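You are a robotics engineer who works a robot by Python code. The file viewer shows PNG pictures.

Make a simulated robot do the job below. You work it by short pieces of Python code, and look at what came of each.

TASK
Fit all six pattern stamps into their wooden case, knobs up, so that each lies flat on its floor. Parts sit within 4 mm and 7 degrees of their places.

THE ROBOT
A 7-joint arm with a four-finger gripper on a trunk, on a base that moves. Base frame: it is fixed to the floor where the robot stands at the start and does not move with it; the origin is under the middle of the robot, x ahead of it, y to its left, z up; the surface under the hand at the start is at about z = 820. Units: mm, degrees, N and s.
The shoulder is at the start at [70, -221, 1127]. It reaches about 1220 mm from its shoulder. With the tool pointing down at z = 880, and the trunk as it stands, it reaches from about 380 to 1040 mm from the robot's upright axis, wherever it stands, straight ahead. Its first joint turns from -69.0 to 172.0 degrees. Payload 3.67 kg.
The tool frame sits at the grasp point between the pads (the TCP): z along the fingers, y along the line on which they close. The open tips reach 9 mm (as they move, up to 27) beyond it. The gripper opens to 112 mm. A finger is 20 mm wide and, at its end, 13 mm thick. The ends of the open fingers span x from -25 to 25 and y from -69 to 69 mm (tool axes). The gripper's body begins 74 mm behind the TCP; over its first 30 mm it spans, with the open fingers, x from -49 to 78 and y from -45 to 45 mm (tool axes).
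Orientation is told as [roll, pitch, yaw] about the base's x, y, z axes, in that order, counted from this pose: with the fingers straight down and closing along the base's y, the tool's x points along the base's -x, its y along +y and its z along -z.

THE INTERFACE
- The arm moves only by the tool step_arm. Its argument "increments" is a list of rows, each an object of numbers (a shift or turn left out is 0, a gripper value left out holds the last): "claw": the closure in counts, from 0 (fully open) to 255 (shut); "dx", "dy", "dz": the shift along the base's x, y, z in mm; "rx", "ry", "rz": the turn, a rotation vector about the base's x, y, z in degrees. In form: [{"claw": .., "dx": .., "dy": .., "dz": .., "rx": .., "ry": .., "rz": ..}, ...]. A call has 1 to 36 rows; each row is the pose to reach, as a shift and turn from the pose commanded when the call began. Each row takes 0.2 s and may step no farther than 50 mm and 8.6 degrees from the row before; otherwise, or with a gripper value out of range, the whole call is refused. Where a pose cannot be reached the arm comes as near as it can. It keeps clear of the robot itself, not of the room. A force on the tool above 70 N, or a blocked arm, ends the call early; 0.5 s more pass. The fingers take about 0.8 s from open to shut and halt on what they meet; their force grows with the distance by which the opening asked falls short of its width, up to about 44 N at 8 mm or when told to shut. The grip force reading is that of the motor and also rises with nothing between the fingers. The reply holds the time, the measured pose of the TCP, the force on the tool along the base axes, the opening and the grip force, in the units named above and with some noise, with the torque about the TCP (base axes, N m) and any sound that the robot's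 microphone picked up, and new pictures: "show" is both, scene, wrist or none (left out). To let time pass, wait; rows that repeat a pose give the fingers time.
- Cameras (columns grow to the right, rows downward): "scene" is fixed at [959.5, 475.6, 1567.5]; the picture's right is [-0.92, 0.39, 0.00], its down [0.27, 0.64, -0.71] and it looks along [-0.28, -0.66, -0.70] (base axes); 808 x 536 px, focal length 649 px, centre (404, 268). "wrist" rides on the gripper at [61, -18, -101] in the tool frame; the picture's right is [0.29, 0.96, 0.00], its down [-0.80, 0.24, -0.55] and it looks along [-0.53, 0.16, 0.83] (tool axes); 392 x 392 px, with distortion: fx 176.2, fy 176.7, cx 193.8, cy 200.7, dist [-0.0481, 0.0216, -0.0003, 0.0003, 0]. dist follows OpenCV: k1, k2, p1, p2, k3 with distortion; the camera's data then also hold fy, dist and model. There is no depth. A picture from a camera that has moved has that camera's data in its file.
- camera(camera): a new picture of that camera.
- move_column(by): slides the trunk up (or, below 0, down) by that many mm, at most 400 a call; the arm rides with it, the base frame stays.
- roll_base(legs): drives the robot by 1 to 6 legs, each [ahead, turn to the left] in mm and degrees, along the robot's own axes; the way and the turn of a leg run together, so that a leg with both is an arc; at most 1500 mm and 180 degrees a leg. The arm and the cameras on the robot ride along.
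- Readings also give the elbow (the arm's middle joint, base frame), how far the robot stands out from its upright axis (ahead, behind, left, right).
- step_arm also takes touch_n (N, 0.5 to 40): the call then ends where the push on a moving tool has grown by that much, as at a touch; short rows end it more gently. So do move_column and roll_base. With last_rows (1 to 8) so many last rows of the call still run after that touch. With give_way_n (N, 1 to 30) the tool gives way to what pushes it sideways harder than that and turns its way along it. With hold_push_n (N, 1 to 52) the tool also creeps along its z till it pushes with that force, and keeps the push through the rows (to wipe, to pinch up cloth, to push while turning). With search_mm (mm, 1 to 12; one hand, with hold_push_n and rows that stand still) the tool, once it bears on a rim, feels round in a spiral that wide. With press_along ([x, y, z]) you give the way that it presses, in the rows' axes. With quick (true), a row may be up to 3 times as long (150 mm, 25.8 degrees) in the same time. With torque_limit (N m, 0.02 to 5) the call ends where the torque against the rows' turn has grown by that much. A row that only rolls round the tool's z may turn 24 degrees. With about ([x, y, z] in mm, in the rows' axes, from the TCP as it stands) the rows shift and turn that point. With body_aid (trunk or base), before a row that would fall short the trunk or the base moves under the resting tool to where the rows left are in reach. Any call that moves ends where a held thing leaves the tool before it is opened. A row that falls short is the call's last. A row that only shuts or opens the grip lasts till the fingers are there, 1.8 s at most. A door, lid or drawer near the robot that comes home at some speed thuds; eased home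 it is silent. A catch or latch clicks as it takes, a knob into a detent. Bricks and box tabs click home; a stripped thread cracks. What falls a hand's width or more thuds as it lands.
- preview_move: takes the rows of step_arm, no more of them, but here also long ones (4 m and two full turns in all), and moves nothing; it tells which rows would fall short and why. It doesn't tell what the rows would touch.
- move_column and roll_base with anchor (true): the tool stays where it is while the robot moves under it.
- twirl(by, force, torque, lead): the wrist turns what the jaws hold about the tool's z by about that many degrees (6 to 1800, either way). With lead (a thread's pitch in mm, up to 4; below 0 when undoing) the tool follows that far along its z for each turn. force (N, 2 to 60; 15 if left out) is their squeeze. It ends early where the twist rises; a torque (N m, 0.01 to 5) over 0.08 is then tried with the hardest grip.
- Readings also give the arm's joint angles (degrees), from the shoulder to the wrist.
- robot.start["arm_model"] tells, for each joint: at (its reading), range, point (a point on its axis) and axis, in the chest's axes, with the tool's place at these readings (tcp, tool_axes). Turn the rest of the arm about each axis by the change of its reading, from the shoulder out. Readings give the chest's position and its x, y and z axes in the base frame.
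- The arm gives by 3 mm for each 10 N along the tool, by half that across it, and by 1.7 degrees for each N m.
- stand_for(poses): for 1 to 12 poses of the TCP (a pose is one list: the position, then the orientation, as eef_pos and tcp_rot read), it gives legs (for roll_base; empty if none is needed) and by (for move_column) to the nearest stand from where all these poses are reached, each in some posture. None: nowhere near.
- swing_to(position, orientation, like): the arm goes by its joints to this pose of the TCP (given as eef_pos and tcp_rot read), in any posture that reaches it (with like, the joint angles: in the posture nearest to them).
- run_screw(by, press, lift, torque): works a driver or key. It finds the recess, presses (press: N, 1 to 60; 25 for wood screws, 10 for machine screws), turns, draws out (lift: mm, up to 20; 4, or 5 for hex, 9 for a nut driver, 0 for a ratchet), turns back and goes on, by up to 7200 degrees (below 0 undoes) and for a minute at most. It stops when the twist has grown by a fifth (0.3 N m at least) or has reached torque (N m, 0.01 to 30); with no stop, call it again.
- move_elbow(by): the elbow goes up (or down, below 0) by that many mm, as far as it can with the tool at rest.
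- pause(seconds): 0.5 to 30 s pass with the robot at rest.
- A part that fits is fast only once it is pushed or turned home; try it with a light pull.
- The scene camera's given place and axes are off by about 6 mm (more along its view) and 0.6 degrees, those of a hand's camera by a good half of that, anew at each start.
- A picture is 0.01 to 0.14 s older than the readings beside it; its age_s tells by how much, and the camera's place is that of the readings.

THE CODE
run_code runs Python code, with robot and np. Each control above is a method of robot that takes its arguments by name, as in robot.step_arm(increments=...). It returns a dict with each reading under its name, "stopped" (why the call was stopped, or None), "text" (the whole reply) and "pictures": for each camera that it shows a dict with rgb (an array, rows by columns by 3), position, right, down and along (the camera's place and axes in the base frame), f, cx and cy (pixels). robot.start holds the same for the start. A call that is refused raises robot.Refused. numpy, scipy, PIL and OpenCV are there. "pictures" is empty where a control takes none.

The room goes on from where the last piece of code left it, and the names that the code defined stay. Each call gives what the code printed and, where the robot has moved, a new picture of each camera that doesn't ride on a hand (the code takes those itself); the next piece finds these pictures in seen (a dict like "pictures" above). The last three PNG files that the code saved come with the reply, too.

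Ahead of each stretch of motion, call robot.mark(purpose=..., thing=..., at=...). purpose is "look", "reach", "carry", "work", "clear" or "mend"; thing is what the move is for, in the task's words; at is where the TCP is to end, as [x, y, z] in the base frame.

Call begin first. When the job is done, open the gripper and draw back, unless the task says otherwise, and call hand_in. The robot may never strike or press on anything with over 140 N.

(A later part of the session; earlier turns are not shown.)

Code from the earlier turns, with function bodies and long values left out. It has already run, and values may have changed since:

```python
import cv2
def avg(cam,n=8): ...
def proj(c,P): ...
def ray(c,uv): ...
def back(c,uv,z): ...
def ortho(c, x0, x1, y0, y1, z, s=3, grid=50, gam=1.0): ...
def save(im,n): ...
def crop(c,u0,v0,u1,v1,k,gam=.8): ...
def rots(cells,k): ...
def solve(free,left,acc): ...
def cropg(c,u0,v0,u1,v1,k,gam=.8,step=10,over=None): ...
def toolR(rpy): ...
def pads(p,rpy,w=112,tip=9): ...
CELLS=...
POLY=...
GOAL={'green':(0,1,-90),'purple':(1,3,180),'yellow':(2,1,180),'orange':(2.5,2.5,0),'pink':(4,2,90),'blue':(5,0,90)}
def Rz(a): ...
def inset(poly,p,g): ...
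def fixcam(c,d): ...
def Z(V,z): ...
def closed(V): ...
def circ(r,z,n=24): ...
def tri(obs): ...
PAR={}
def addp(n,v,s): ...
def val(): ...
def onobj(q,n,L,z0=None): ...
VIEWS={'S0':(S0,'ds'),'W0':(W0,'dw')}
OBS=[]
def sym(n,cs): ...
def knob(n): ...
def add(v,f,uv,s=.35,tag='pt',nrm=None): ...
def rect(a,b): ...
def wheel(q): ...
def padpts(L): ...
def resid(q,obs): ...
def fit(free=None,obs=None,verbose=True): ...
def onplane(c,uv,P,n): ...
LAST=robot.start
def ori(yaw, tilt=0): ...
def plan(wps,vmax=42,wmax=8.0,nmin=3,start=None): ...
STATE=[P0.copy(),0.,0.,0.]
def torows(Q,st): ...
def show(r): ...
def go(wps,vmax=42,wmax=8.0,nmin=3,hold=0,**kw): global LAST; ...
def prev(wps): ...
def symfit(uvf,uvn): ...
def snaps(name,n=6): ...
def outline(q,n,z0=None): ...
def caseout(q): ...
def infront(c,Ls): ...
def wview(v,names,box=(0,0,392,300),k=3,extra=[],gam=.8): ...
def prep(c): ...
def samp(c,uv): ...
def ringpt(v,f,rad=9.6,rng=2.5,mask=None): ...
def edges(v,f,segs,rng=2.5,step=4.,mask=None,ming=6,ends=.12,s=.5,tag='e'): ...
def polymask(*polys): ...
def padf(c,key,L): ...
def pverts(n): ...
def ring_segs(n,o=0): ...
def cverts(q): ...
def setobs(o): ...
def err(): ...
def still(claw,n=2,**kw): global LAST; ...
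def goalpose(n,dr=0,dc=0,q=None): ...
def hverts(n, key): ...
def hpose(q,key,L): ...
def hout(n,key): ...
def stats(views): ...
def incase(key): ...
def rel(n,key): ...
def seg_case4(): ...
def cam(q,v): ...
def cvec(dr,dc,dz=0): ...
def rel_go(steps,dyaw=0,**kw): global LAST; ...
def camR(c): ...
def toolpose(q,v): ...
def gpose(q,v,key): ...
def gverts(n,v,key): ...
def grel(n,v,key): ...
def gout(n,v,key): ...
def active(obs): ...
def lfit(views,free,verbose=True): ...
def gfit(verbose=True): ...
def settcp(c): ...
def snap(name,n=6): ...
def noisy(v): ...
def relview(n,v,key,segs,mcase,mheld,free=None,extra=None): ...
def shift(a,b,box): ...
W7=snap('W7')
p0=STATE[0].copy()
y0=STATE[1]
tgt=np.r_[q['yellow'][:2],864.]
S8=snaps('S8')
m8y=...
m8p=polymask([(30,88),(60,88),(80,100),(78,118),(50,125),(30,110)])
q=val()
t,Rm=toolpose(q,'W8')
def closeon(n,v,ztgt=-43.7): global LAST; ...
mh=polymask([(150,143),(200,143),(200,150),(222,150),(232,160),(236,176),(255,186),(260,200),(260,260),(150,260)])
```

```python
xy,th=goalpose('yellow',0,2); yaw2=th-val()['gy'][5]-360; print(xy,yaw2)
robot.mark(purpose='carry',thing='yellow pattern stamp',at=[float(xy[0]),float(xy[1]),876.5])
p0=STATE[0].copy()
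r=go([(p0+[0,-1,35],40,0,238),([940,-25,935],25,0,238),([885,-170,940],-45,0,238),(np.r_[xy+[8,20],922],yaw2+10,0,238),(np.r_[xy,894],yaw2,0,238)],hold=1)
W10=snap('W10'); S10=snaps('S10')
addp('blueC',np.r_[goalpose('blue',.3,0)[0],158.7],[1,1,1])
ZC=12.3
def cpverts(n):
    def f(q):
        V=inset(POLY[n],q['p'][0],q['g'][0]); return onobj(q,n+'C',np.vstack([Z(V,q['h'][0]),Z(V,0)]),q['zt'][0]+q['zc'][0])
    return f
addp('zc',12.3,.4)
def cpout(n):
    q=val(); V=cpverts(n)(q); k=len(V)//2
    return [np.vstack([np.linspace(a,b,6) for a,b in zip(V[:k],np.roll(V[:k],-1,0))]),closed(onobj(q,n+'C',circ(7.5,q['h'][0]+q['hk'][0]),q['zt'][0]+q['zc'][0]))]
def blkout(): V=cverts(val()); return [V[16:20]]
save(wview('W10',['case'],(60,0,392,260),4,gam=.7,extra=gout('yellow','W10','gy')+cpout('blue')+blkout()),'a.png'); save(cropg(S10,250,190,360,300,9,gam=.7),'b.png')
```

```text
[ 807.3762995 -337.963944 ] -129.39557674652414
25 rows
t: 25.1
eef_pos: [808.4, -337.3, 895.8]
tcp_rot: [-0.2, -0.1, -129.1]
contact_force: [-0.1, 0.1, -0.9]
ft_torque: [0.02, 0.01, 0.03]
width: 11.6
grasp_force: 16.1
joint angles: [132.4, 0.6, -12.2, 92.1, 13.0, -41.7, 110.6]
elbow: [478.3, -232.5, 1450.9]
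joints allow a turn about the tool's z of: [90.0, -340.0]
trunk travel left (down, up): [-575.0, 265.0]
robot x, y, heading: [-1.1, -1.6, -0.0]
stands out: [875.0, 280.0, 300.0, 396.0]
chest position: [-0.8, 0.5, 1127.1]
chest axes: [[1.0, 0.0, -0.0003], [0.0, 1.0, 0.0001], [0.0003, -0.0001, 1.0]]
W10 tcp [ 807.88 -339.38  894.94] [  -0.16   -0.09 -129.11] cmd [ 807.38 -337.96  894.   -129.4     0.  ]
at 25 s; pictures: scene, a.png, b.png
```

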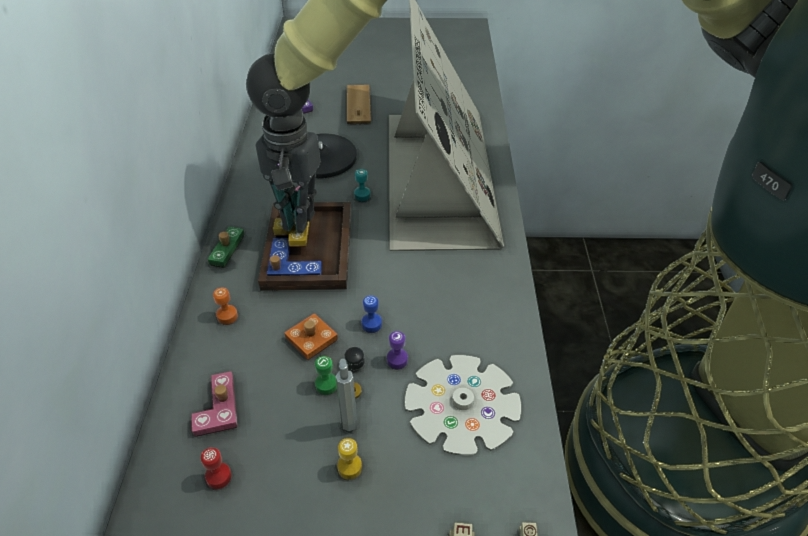

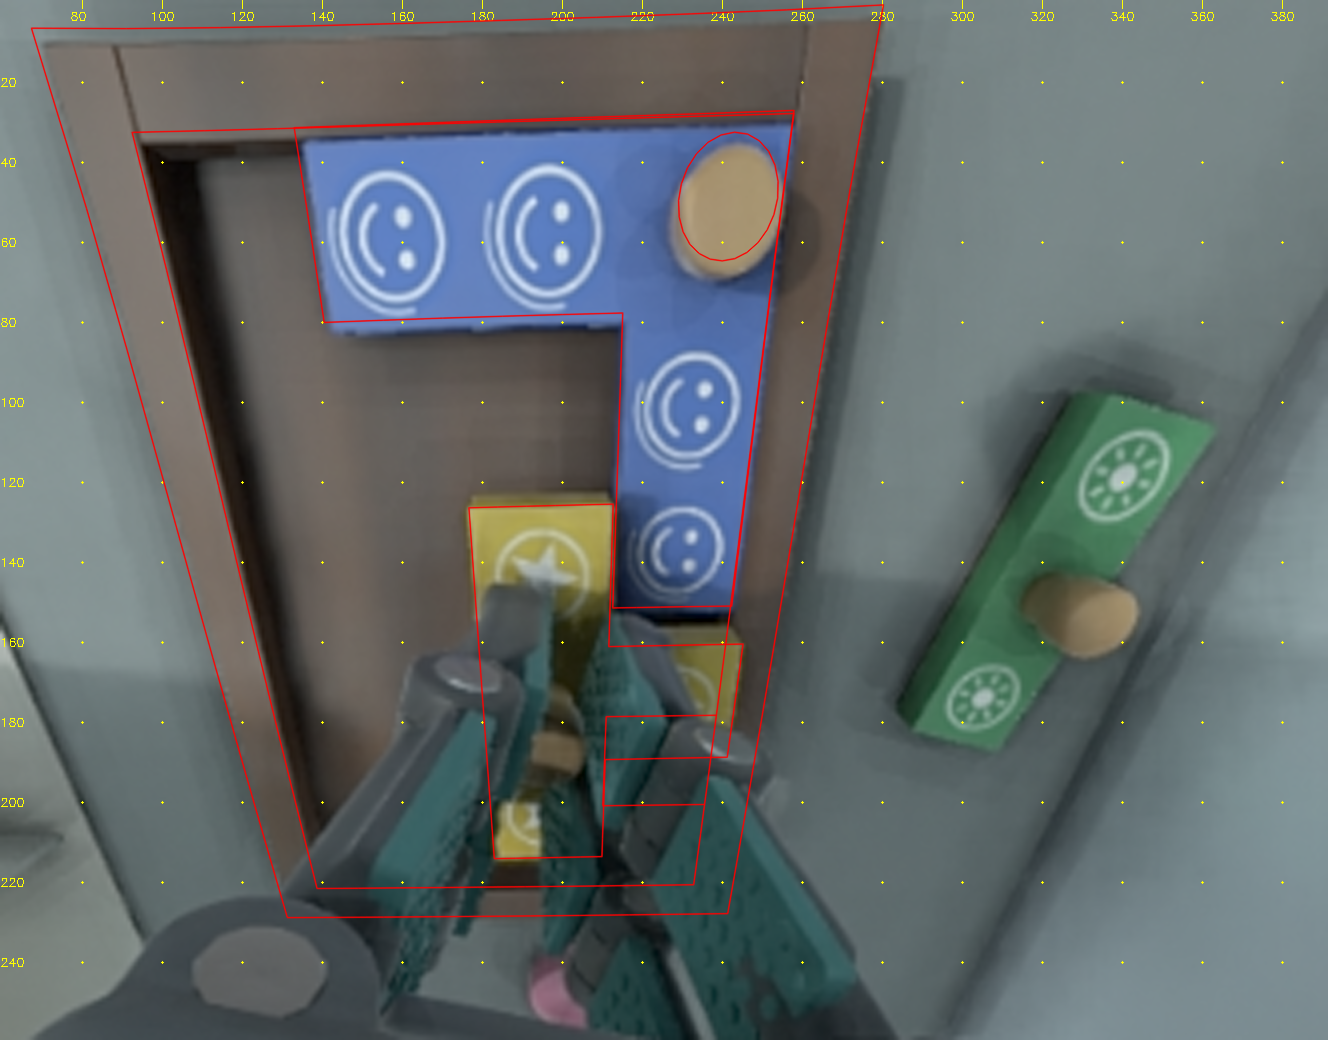

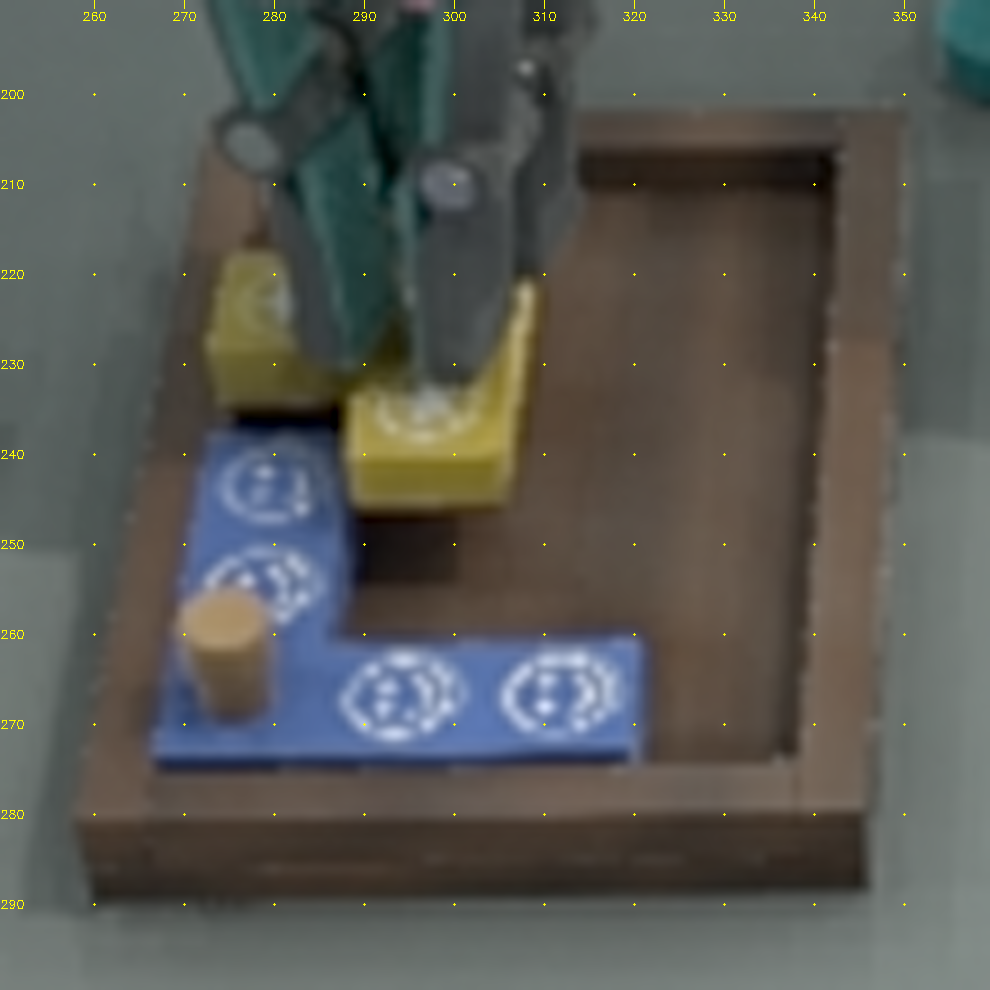

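```python
GRIP=[(178,143),(199,143),(210,150),(222,151),(229,157),(236,178),(249,181),(256,192),(254,200),(276,238),(279,255),(300,257),(336,292),(345,392),(0,392),(38,288),(88,244),(108,222),(128,221),(157,180),(157,165),(171,160)]
GAP=[(184,201),(194,201),(194,243),(179,243)]
def automask(v,held=None,knobs=(),heldmask=True,gap=False,grip=GRIP,wv=None):
    q=val(); c=cam(q,v); m=np.zeros((600,900),np.uint8)
    if grip is not None:
        cv2.fillPoly(m,[np.array(grip,np.int32)],1)
        if gap: cv2.fillPoly(m,[np.array(GAP,np.int32)],0)
    m2=np.zeros_like(m)
    def hull(P):
        if ((P-c['position'])@c['along']).min()<10: return
        cv2.fillConvexPoly(m2,cv2.convexHull(np.round(np.clip(proj(c,P),-2000,2000)).astype(np.int32)),1)
    if held and heldmask:
        n,key=held; t,Rm=gpose(q,wv or v,key); p=q['p'][0]
        for a,b in CELLS[n]: hull(np.vstack([Z(rect(p/2,p/2)+[a*p,b*p],z) for z in(-1,q['h'][0])])@Rm.T+t)
    for k in knobs:
        z0=q['zt'][0]+(q['zc'][0] if k.endswith('C') else 0)
        hull(onobj(q,k,np.vstack([circ(7,q['h'][0]),circ(8.2,q['h'][0]+q['hk'][0])]),z0))
    m|=cv2.dilate(m2,np.ones((3,3),np.uint8))
    return lambda uv: m[np.clip(np.round(uv[...,1]).astype(int),0,599),np.clip(np.round(uv[...,0]).astype(int),0,899)]>0
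v='W10'; PAR['n'+v][2]=np.array([.6,.6,.6,.15,.15,.15])
add(v,lambda q:cverts(q)[[6,2]],[(70,10.5),(95,35.7)],1.,'rough'); add(v,sym('green',[(1,0),(-1,0)]),[(340.2,118),(305,173.5)],.5)
add(v,lambda q:cpverts('blue')(q)[[1,2,3]],[(135.5,35),(142,82),(214.7,80.3)],1.,'rough')
lfit([v],['n'+v,'blueC'],False); OBS[:]=[o for o in OBS if o[5]!='rough']
for it in range(3):
    m=automask(v,('yellow','gy'),['blueC','green'])
    setobs(edges(v,cverts,[(2,3),(6,7),(5,6),(4,5),(1,2,.78,1)],mask=m,rng=2.2-.3*it,tag='case',s=.6,ming=4,step=6))
    setobs(edges(v,cverts,[(3,0),(7,4)],mask=automask(v,('yellow','gy'),gap=True),rng=1.5,tag='gap',s=.6,ming=4,step=3))
    setobs(edges(v,cpverts('blue'),ring_segs(6),mask=m,rng=2.2-.3*it,tag='blueC',step=6))
    setobs(edges(v,pverts('green'),ring_segs(4),mask=m,rng=2,tag='green',step=6))
    setobs(edges(v,gverts('yellow',v,'gy'),ring_segs(8),mask=automask(v,gap=True),rng=1.6,tag='held',step=3))
    setobs(edges('S10',cpverts('blue'),[(0,1),(1,2),(2,3),(3,4,0,.4),(4,5),(5,0)],mask=automask('S10',knobs=['blueC'],grip=None),rng=1.5,tag='blueC',step=4))
    setobs(edges('S10',gverts('yellow',v,'gy'),[(7,0),(0,1,0,.6),(4,5),(5,6,0,.3)],rng=1.5,tag='held',step=2))
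    if it==0: lfit([v,'S10'],['n'+v,'blueC','gy'],False)
    else: r=gfit(it==2)
stats([v,'S10']); print(grel('yellow',v,'gy')); 
def crel(n): 
    d,a=rel(n,n+'C'); per={'orange':90,'green':180}.get(n,360); return d,round((a+per/2)%per-per/2,2)
print('blue',crel('blue'))
save(wview('W10',['case','green'],(60,0,392,260),4,gam=.7,extra=gout('yellow','W10','gy')+cpout('blue')+blkout()),'a.png')
save(cropg(cam(val(),'S10'),250,190,360,300,9,gam=.7,over=gout('yellow','W10','gy')+cpout('blue')+caseout(val())),'b.png')
```

```text
ds [-2.99  1.37 -1.4  -0.47 -0.03 -0.2 ] +- [1.17 1.23 1.12 0.07 0.07 0.05]
dw [-0.89  1.01 -8.49  0.05 -0.32  0.14] +- [0.24 0.37 0.5  0.06 0.06 0.07]
zt [821.05] +- [0.56]
h [12.33] +- [0.19]
p [27.99] +- [0.04]
g [0.45] +- [0.03]
hk [19.92] +- [0.29]
blue [ 624.26 -165.1    -5.32] +- [0.21 0.24 0.13]
pink [994.08 -70.31  81.95] +- [0.39 0.39 0.16]
yellow [949.22  28.88  57.03] +- [0.41 0.35 0.21]
orange [ 853.74 -132.15   20.68] +- [0.29 0.31 0.45]
green [ 927.91 -371.26   53.65] +- [0.32 0.32 0.14]
purple [ 681.38 -776.91    3.95] +- [0.91 1.41 1.86]
case [ 801.34 -320.81   68.47] +- [0.22 0.25 0.08]
ci [84.25 56.47] +- [0.16 0.07]
cw [11.7] +- [0.03]
ch [21.34] +- [0.22]
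cf [9.69] +- [0.27]
cb [0.42 0.49] +- [0.16 0.1 ]
wheel [697.01  50.96  -6.71  37.03   0.41  11.91] +- [0.29 0.29 0.18 0.12 0.47 0.6 ]
pad [56.89  9.39] +- [0.38 0.79]
pad36 [18.43 26.74] +- [0.41 0.91]
nW0 [ 0.03  0.06  0.32  0.04 -0.06 -0.01] +- [0.29 0.29 0.36 0.07 0.07 0.06]
nW1 [ 0.07 -0.03 -0.14  0.04  0.05 -0.07] +- [0.24 0.26 0.29 0.08 0.07 0.06]
nW2 [ 0.12 -0.43  0.48 -0.01 -0.03 -0.03] +- [0.25 0.26 0.28 0.1  0.1  0.09]
nW3 [-0.  0. -0. -0.  0. -0.] +- [0.4 0.4 0.4 0.1 0.1 0.1]
nW4 [-0.04  0.22 -0.33 -0.07 -0.07  0.05] +- [0.2  0.21 0.19 0.07 0.07 0.05]
nW5 [ 0.53  0.28 -0.53  0.   -0.05 -0.06] +- [0.2  0.21 0.21 0.07 0.08 0.06]
gb [ -0.    -0.02 -43.62   0.05  -0.11 104.22] +- [0.2  0.19 0.58 0.26 0.31 0.1 ]
nW6 [-0.13 -0.2   0.12  0.03  0.01  0.08] +- [0.2  0.21 0.22 0.08 0.09 0.06]
nW7 [-0.17 -0.16  0.1   0.01  0.03  0.08] +- [0.2  0.21 0.22 0.08 0.09 0.06]
nW8 [-0.46 -0.73 -0.45  0.05  0.09 -0.11] +- [0.41 0.36 0.33 0.12 0.13 0.1 ]
nW9 [-0. -0. -0.  0.  0. -0.] +- [0.4 0.4 0.4 0.1 0.1 0.1]
gy [  0.09   0.06 -43.7    0.04  -0.17  17.97] +- [0.2  0.2  0.46 0.32 0.28 0.19]
nW10 [-0.16  0.94  0.22  0.04 -0.07 -0.03] +- [0.34 0.35 0.21 0.1  0.1  0.06]
blueC [ 866.23 -271.14  158.69] +- [0.22 0.24 0.13]
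zc [11.71] +- [0.21]
W10 pt 4 med 0.25 n>0.7 0 [-0.   0.7  0.1  0.4]
W10 case 128 med 0.11 n>0.7 7 
W10 gap 9 med 0.18 n>0.7 0 
W10 blueC 63 med 0.11 n>0.7 1 
W10 green 35 med 0.09 n>0.7 0 
W10 held 36 med 0.15 n>0.7 1 
S10 blueC 33 med 0.24 n>0.7 3 
S10 held 19 med 0.17 n>0.7 2 
{'d': array([-0.15,  1.66, 20.72]), 'yaw': np.float64(0.37), 'up': array([ 0.15, -0.14])}
blue (array([ 0.03, -0.14]), np.float64(0.22))
at 25 s; pictures: a.png, b.png
```

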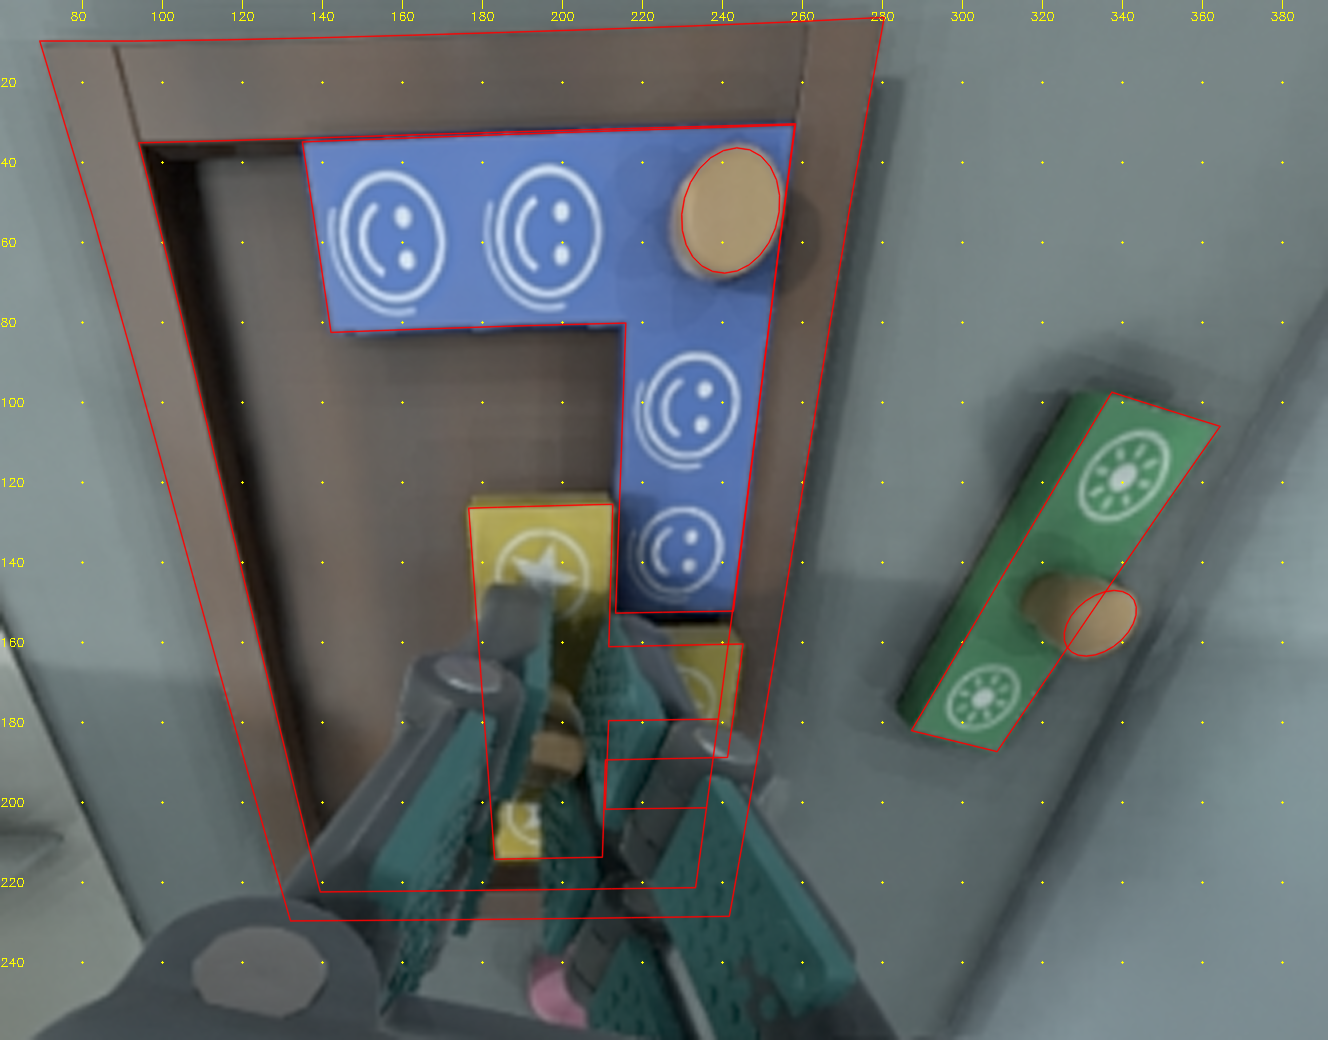

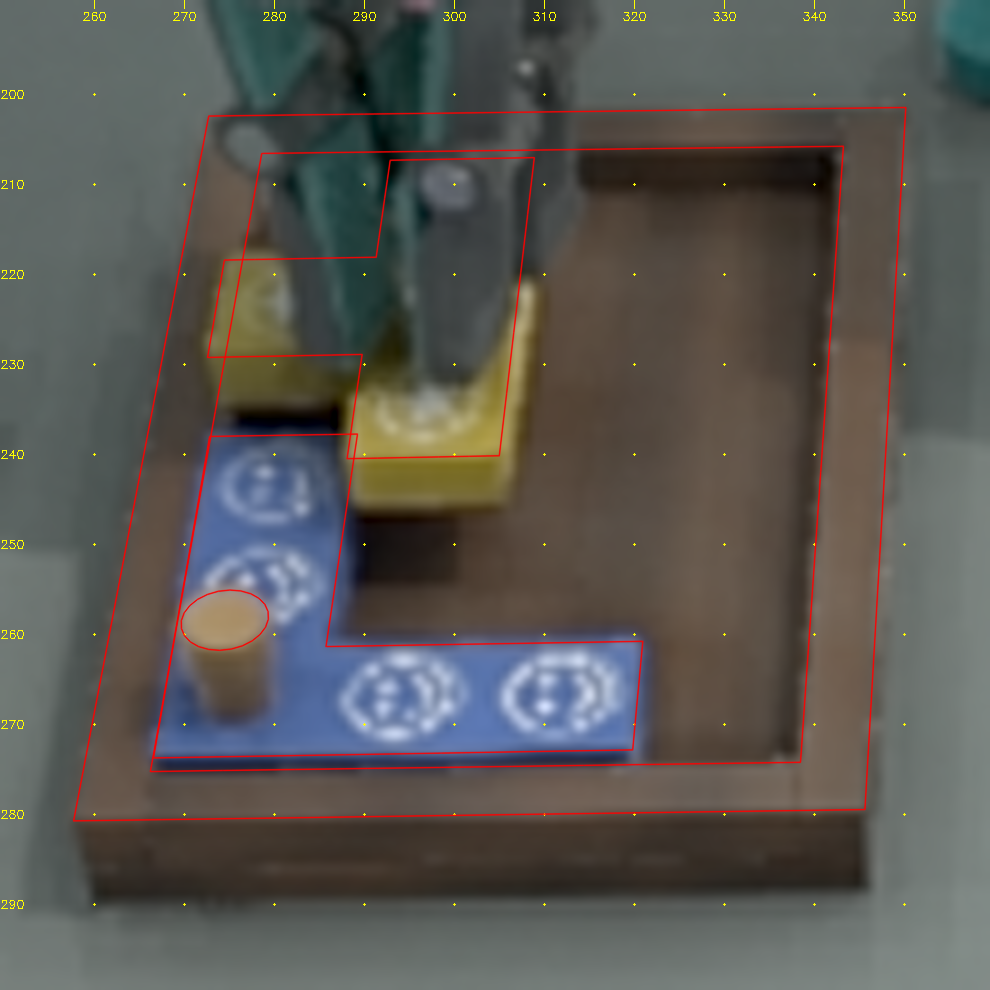

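```python
def grel(n,v,key):
    q=val(); t,Rm=gpose(q,v,key); Rc=Rz(q['case'][2]); L=(t-np.r_[q['case'][:2],q['zt'][0]+q['zc'][0]])@Rc; r_,c_,g=GOAL[n]; p=q['p'][0]
    M=Rc.T@Rm; a=np.degrees(np.arctan2(M[1,0],M[0,0])); per={'orange':90,'green':180}.get(n,360)
    return dict(d=(L-[(r_-2.5)*p,(c_-1.5)*p,0]).round(2),yaw=round((a-g+per/2)%per-per/2,2),up=np.degrees(M[:2,2]).round(2))
def rel_go(steps,dyaw=0,**kw):
    global LAST
    n=len(steps); Q=np.array([np.r_[STATE[0]+cvec(*s[:3]),STATE[1]+dyaw*min(1,(i+1)/min(n,2)),STATE[2],s[3] if len(s)>3 else STATE[3]] for i,s in enumerate(steps)])
    r=robot.step_arm(increments=torows(Q,STATE),**kw); LAST=r
    STATE[:]=[Q[-1,:3].copy(),Q[-1,3],Q[-1,4],Q[-1,5]]
    if r['stopped']: STATE[0]=settcp(robot.camera(camera='wrist')['pictures']['wrist'])['tcp']
    print(r['text'].split('joint angles')[0]); print('stopped',r['stopped']); return r
print(grel('blue','W7','gb'),grel('yellow','W10','gy'))
r=rel_go([(.15,0,-2.5),(.15,0,-5),(.15,0,-7.5),(.15,-.2,-11),(.15,-1,-14.5),(.15,-1.8,-16.5),(.15,-1.8,-17.7),(.15,-1.8,-18.7),(.15,-1.8,-19.5),(.15,-1.8,-20.3)],dyaw=-.3,touch_n=3)
W11=snap('W11'); S11=snaps('S11')
def look(v,n,key,csegs,placed,free=(),table=(),it=3,rng=2.5):
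    PAR['n'+v][2]=np.array([.7,.7,.7,.15,.15,.15])
    for i in range(it):
        g=rng-(rng-1.5)*i/(it-1)
        m=automask(v,(n,key),[k+'C' for k in placed]+list(table))
        setobs(edges(v,cverts,csegs,mask=m,rng=g,tag='case',s=.6,ming=4,step=6))
        for k in placed: setobs(edges(v,cpverts(k),ring_segs(len(POLY[k])),mask=m,rng=g,tag=k+'C',step=6))
        for k in table: setobs(edges(v,pverts(k),ring_segs(len(POLY[k])),mask=m,rng=g,tag=k,step=6))
        setobs(edges(v,gverts(n,v,key),ring_segs(len(POLY[n])),mask=automask(v,gap=True),rng=1.6,tag='held',step=3))
        lfit([v],['n'+v]+list(free),False)
    print(v,grel(n,v,key),'n',PAR['n'+v][0].round(2)); stats([v])
    for k in placed: print(k,crel(k))
look('W11','yellow','gy',[(2,3),(6,7),(5,6),(4,5),(1,2,.78,1)],['blue'],['blueC'],['green'])
save(np.hstack([wview('W11',['case'],(80,0,300,240),4,gam=.7,extra=gout('yellow','W11','gy')+cpout('blue')),cropg(S11,255,180,355,300,8,gam=.7)]),'a.png')
```

```text
{'d': array([0.56, 0.03, 0.01]), 'yaw': np.float64(0.21), 'up': array([-0.1 , -0.19])} {'d': array([-0.15,  1.66, 18.7 ]), 'yaw': np.float64(0.37), 'up': array([ 0.15, -0.14])}
t: 27.2
eef_pos: [810.2, -337.6, 876.1]
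tcp_rot: [-0.1, 0.0, -129.5]
contact_force: [0.9, 1.1, 2.2]
ft_torque: [0.01, -0.02, 0.01]
width: 11.6
grasp_force: 16.1

stopped None
W11 tcp [ 810.05 -338.74  874.51] [  -0.13   -0.04 -129.62] cmd [ 809.11 -338.48  873.7  -129.7     0.  ]
W11 {'d': array([ 0.19, -0.35, -0.3 ]), 'yaw': np.float64(-0.05), 'up': array([ 0.17, -0.08])} n [-0.37 -0.1   1.65 -0.02 -0.06  0.07]
W11 case 95 med 0.1 n>0.7 2 
W11 blueC 68 med 0.2 n>0.7 1 
W11 green 39 med 0.1 n>0.7 0 
W11 held 36 med 0.2 n>0.7 3 
blue (array([ 0.1 , -0.15]), np.float64(0.24))
at 27 s; pictures: scene, a.png
```

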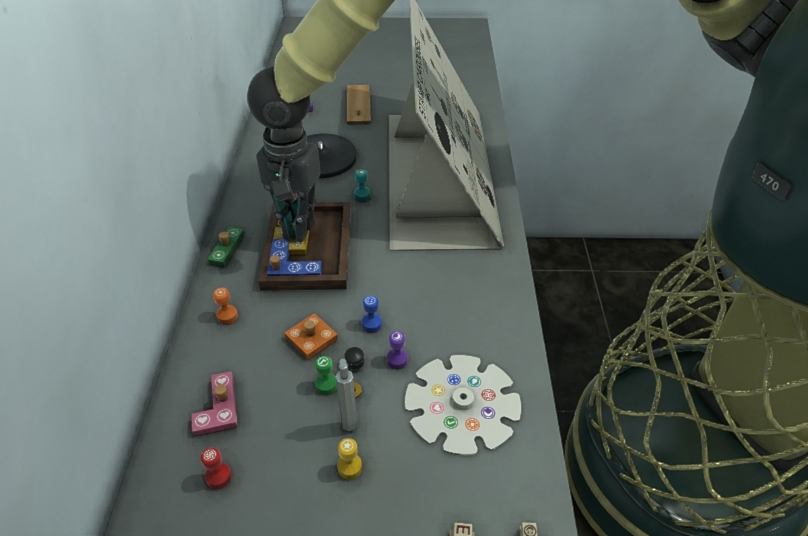

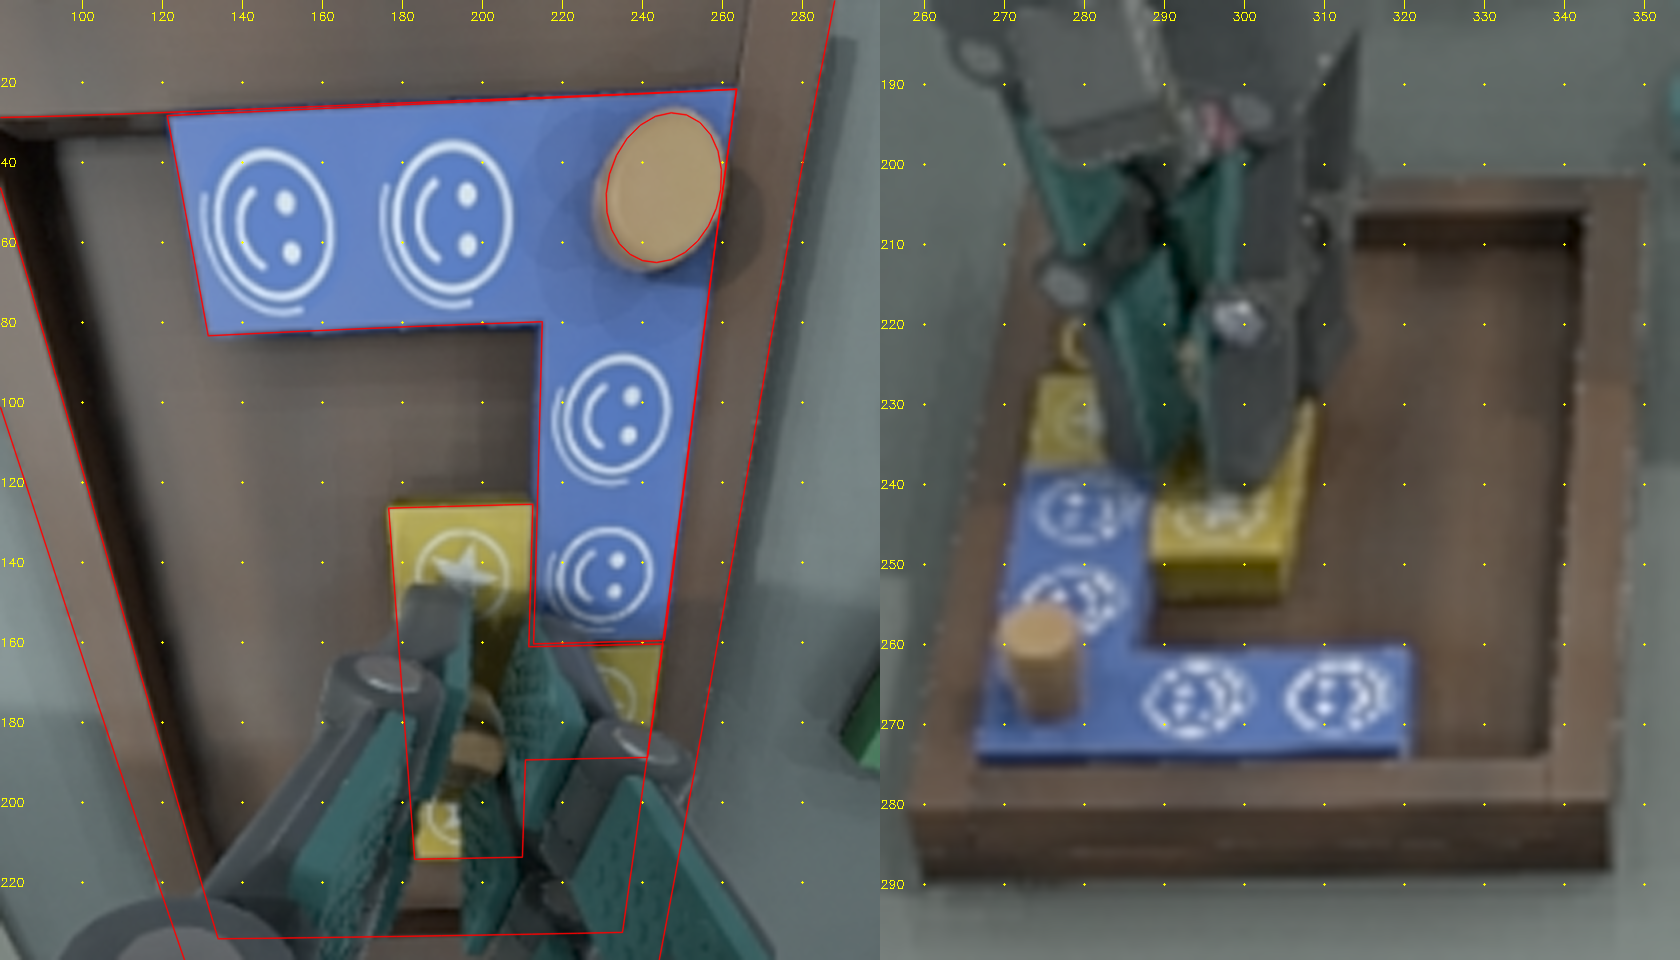

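```python
t,Rm=gpose(val(),'W11','gy'); addp('yellowC',[t[0],t[1],np.degrees(np.arctan2(Rm[1,0],Rm[0,0]))%360],[.7,.7,.7])
STATE[0]=W11['tcp']+[-.5,.2,0]
robot.mark(purpose='clear',thing='yellow pattern stamp',at=[810,-339,920])
p0=STATE[0].copy(); y0=STATE[1]
r=still(202,2)
q=val(); tgt=np.r_[q['pink'][:2],864.]
robot.mark(purpose='reach',thing='pink pattern stamp',at=tgt.round(1).tolist())
r=go([(p0+[0,0,24],y0,0,200),(p0+[28,42,54],y0+5,0,195),(tgt+[-26,-40,66],-104,0,190),(tgt+[0,0,26],-100,0,190),(tgt,-100,0,190)],hold=1)
W12=snap('W12'); S12=snaps('S12')
save(wview('W12',['pink','orange'],(0,0,392,280),3),'a.png')
```

```text
t: 28.0
eef_pos: [809.8, -337.2, 875.1]
tcp_rot: [-0.1, 0.0, -129.5]
contact_force: [0.6, 0.6, 0.9]
mean force: [-0.01, -0.05, 0.58]
ft_torque: [-0.03, 0.01, 0.02]
width: 22.7
grasp_force: 0.1
joint angles: [130.7, 0.8, -12.1, 91.7, 13.5, -40.4, 110.7]
elbow: [488.6, -236.7, 1440.5]
joints allow a turn about the tool's z of: [90.0, -340.0]
trunk travel left (down, up): [-575.0, 265.0]
robot x, y, heading: [-1.1, -1.6, -0.0]
stands out: [877.0, 280.0, 300.0, 398.0]
chest position: [-0.8, 0.3, 1127.0]
chest axes: [[1.0, 0.0, -0.0002], [0.0, 1.0, 0.0003], [0.0002, -0.0003, 1.0]]
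13 rows
t: 31.0
eef_pos: [994.6, -69.4, 863.2]
tcp_rot: [0.1, 0.0, -100.0]
contact_force: [0.2, 0.1, -0.8]
ft_torque: [-0.01, -0.01, -0.01]
width: 28.4
grasp_force: 0.0
joint angles: [111.8, -11.8, -3.5, 50.2, 8.7, -61.5, 105.6]
elbow: [553.9, -114.0, 1282.1]
joints allow a turn about the tool's z of: [80.0, -300.0]
trunk travel left (down, up): [-575.0, 265.0]
robot x, y, heading: [-1.1, -1.6, -0.0]
stands out: [1048.0, 280.0, 300.0, 301.0]
chest position: [-0.0, -0.6, 1126.6]
chest axes: [[1.0, 0.0001, 0.0], [-0.0001, 1.0, 0.0002], [0.0, -0.0002, 1.0]]
W12 tcp [994.01 -70.11 863.4 ] [   0.05    0.11 -100.13] cmd [ 994.08  -70.31  864.   -100.      0.  ]
at 31 s; pictures: scene, a.png
```

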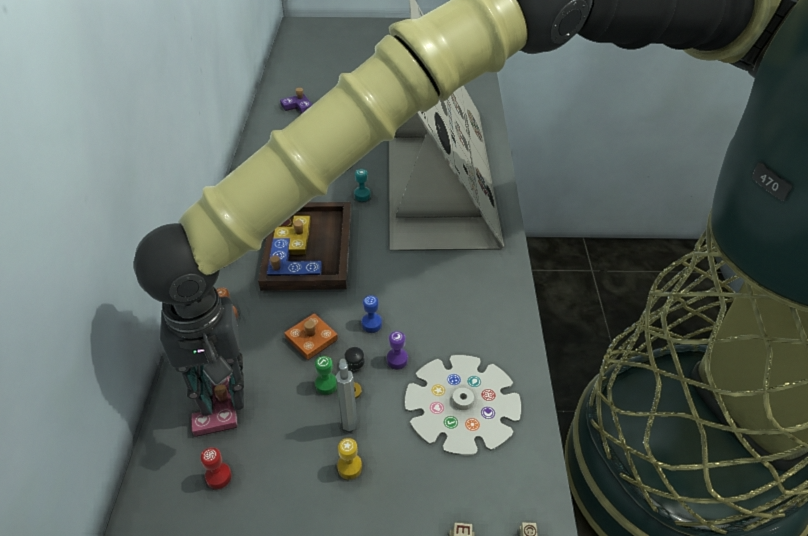

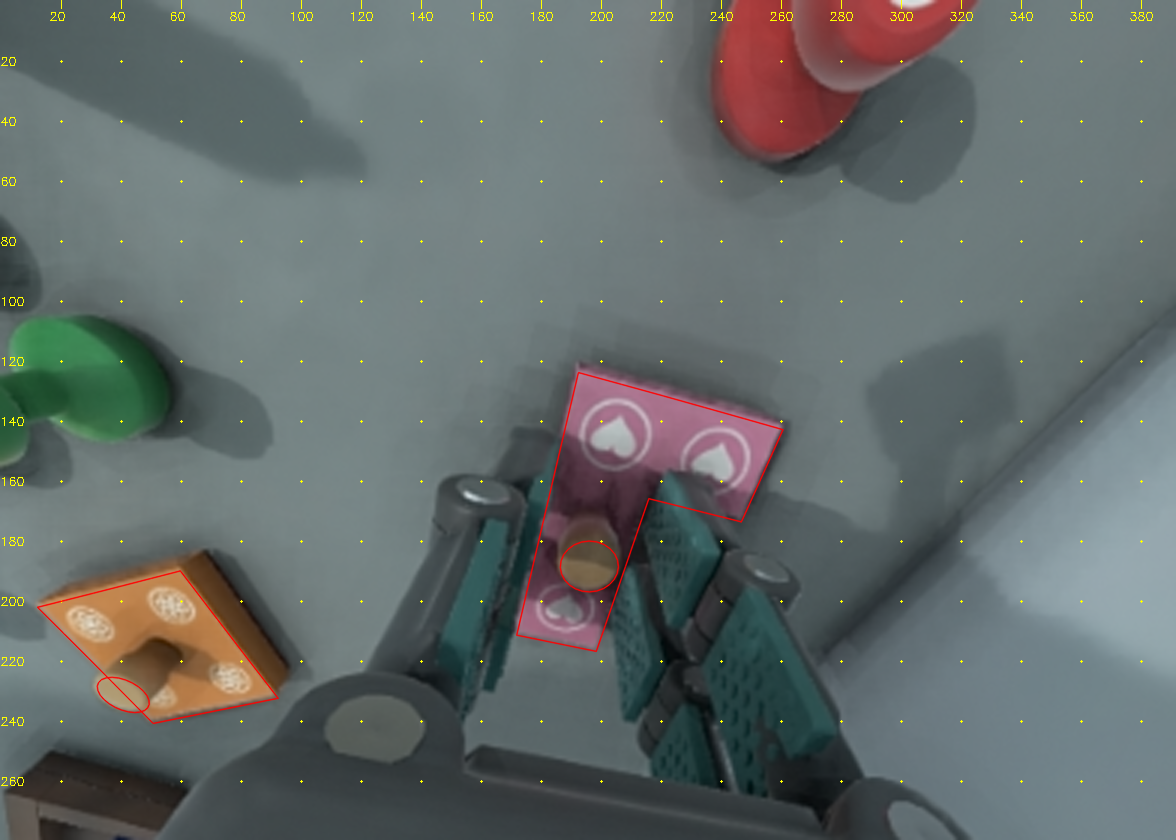

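```python
OPEN=[(168,139),(188,142),(186,160),(178,200),(172,215),(165,232),(155,250),(200,255),(203,188),(212,180),(215,160),(222,153),(233,155),(243,180),(262,186),(268,200),(276,238),(279,255),(300,257),(336,292),(345,392),(0,392),(38,288),(88,244),(108,222),(122,221),(142,175),(143,158),(160,156)]
def pregrasp(v,n,others=()):
    PAR['n'+v][2]=np.array([.7,.7,.8,.15,.15,.15])
    for i in range(2):
        m=automask(v,None,[n]+list(others),grip=OPEN)
        for k in (n,)+tuple(others): setobs(edges(v,pverts(k),ring_segs(len(POLY[k])),mask=m,rng=2.5-i,tag=k,step=4))
        fit(['n'+v,n]+list(others),[o for o in OBS if o[0]==v or {n,*others}&active([o])],False)
    q=val(); t,Rm=toolpose(q,v); print(n,q[n].round(2),'knob in tool',((np.r_[q[n][:2],q['zt'][0]]-t)@Rm).round(2),'n',q['n'+v].round(2)); stats([v])
pregrasp('W12','pink',('orange',))
closeon('pink','W12')
W13=snap('W13')
def postgrasp(v,n,key):
    addp(key,[.05,.05,-43.7,0,0,val()[n][2]-VIEWS[v][0]['rpy'][2]],[.3,.3,.5,.4,.4,2])
    for it in range(2):
        setobs(edges(v,gverts(n,v,key),ring_segs(len(POLY[n])),mask=automask(v,gap=True),rng=2.5-it,tag='held',step=3)); lfit([v],[key],it==1)
    stats([v]); save(wview(v,[],(130,100,280,240),7,extra=gout(n,v,key)),'a.png')
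postgrasp('W13','pink','gk')
```

```text
pink [994.07 -70.31  81.97] knob in tool [ -0.56  -0.46 -42.73] n [ 0.33 -0.88  0.38 -0.03 -0.05  0.05]
W12 pink 36 med 0.08 n>0.7 0 
W12 orange 42 med 0.1 n>0.7 0 
shift [-0.49  0.76  0.97]
t: 32.2
eef_pos: [993.6, -68.3, 866.1]
tcp_rot: [0.1, 0.1, -100.0]
contact_force: [0.7, -0.2, 1.2]
mean force: [-0.15, -0.14, 0.26]
ft_torque: [-0.01, 0.0, -0.01]
width: 11.7
grasp_force: 19.3

W13 tcp [993.45 -70.86 865.53] [   0.06    0.08 -100.1 ] cmd [ 993.59  -69.55  864.97 -100.      0.  ]
gk [ -0.01  -0.17 -43.96   0.06  -0.01 182.09] +- [0.13 0.17 0.3  0.35 0.29 0.23]
W13 held 47 med 0.1 n>0.7 0
at 32 s; pictures: scene, a.png
```

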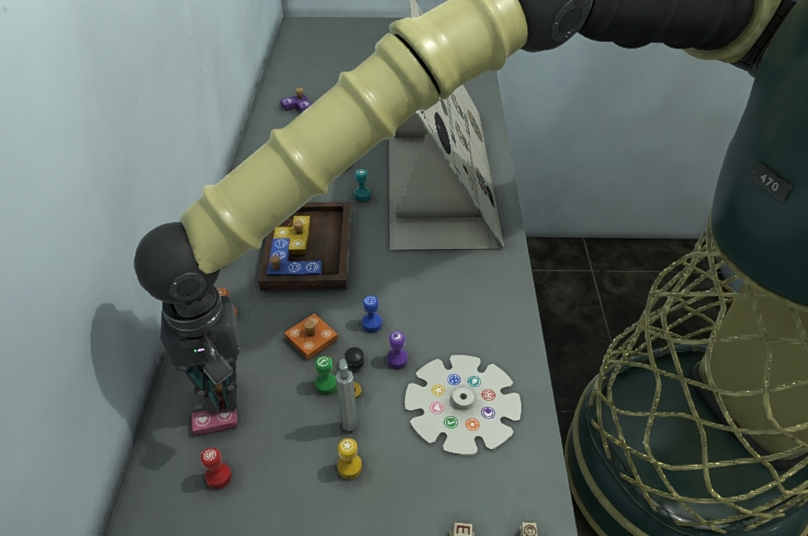

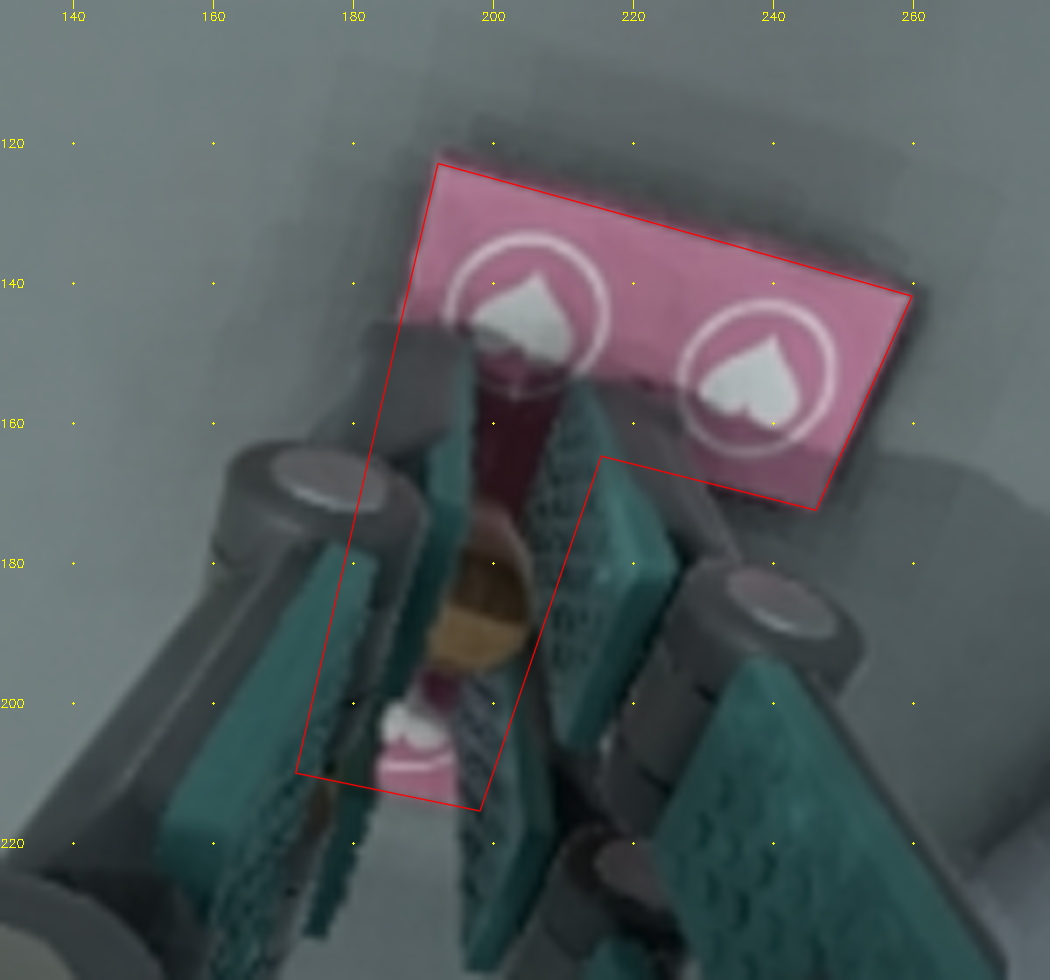

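```python
xy,th=goalpose('pink',0,0); yaw2=th-val()['gk'][5]; print(xy,yaw2)
robot.mark(purpose='carry',thing='pink pattern stamp',at=[float(xy[0]),float(xy[1]),876.5])
p0=STATE[0].copy()
r=go([(p0+[-1,0,32],-100,0,238),([950,-110,935],-84,0,238),([875,-190,936],-52,0,238),(np.r_[xy+[6,12],918],yaw2-4,0,238),(np.r_[xy,893],yaw2,0,238)],hold=1)
W14=snap('W14'); S14=snaps('S14')
save(wview('W14',['case'],(0,0,392,260),3,gam=.7,extra=gout('pink','W14','gk')+cpout('blue')+cpout('yellow')),'a.png'); save(cropg(S14,250,190,360,300,9,gam=.7),'b.png')
```

```text
[ 803.72775713 -276.6117537 ] -23.616863724981386
14 rows
t: 35.5
eef_pos: [803.8, -276.2, 892.0]
tcp_rot: [-0.3, -0.1, -23.9]
contact_force: [0.3, 0.6, -0.5]
ft_torque: [-0.01, 0.0, -0.02]
width: 11.7
grasp_force: 17.9
joint angles: [133.7, 11.9, 6.1, 94.2, -19.8, -41.3, 34.7]
elbow: [465.8, -326.3, 1451.6]
joints allow a turn about the tool's z of: [180.0, -240.0]
trunk travel left (down, up): [-575.0, 265.0]
robot x, y, heading: [-1.1, -1.6, -0.0]
stands out: [865.0, 280.0, 300.0, 397.0]
chest position: [0.2, -0.9, 1126.7]
chest axes: [[1.0, -0.0001, -0.0003], [0.0001, 1.0, 0.0004], [0.0003, -0.0004, 1.0]]
W14 tcp [ 802.95 -276.52  892.9 ] [ -0.26  -0.07 -23.95] cmd [ 803.73 -276.61  893.    -23.62    0.  ]
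at 35 s; pictures: scene, a.png, b.png
```

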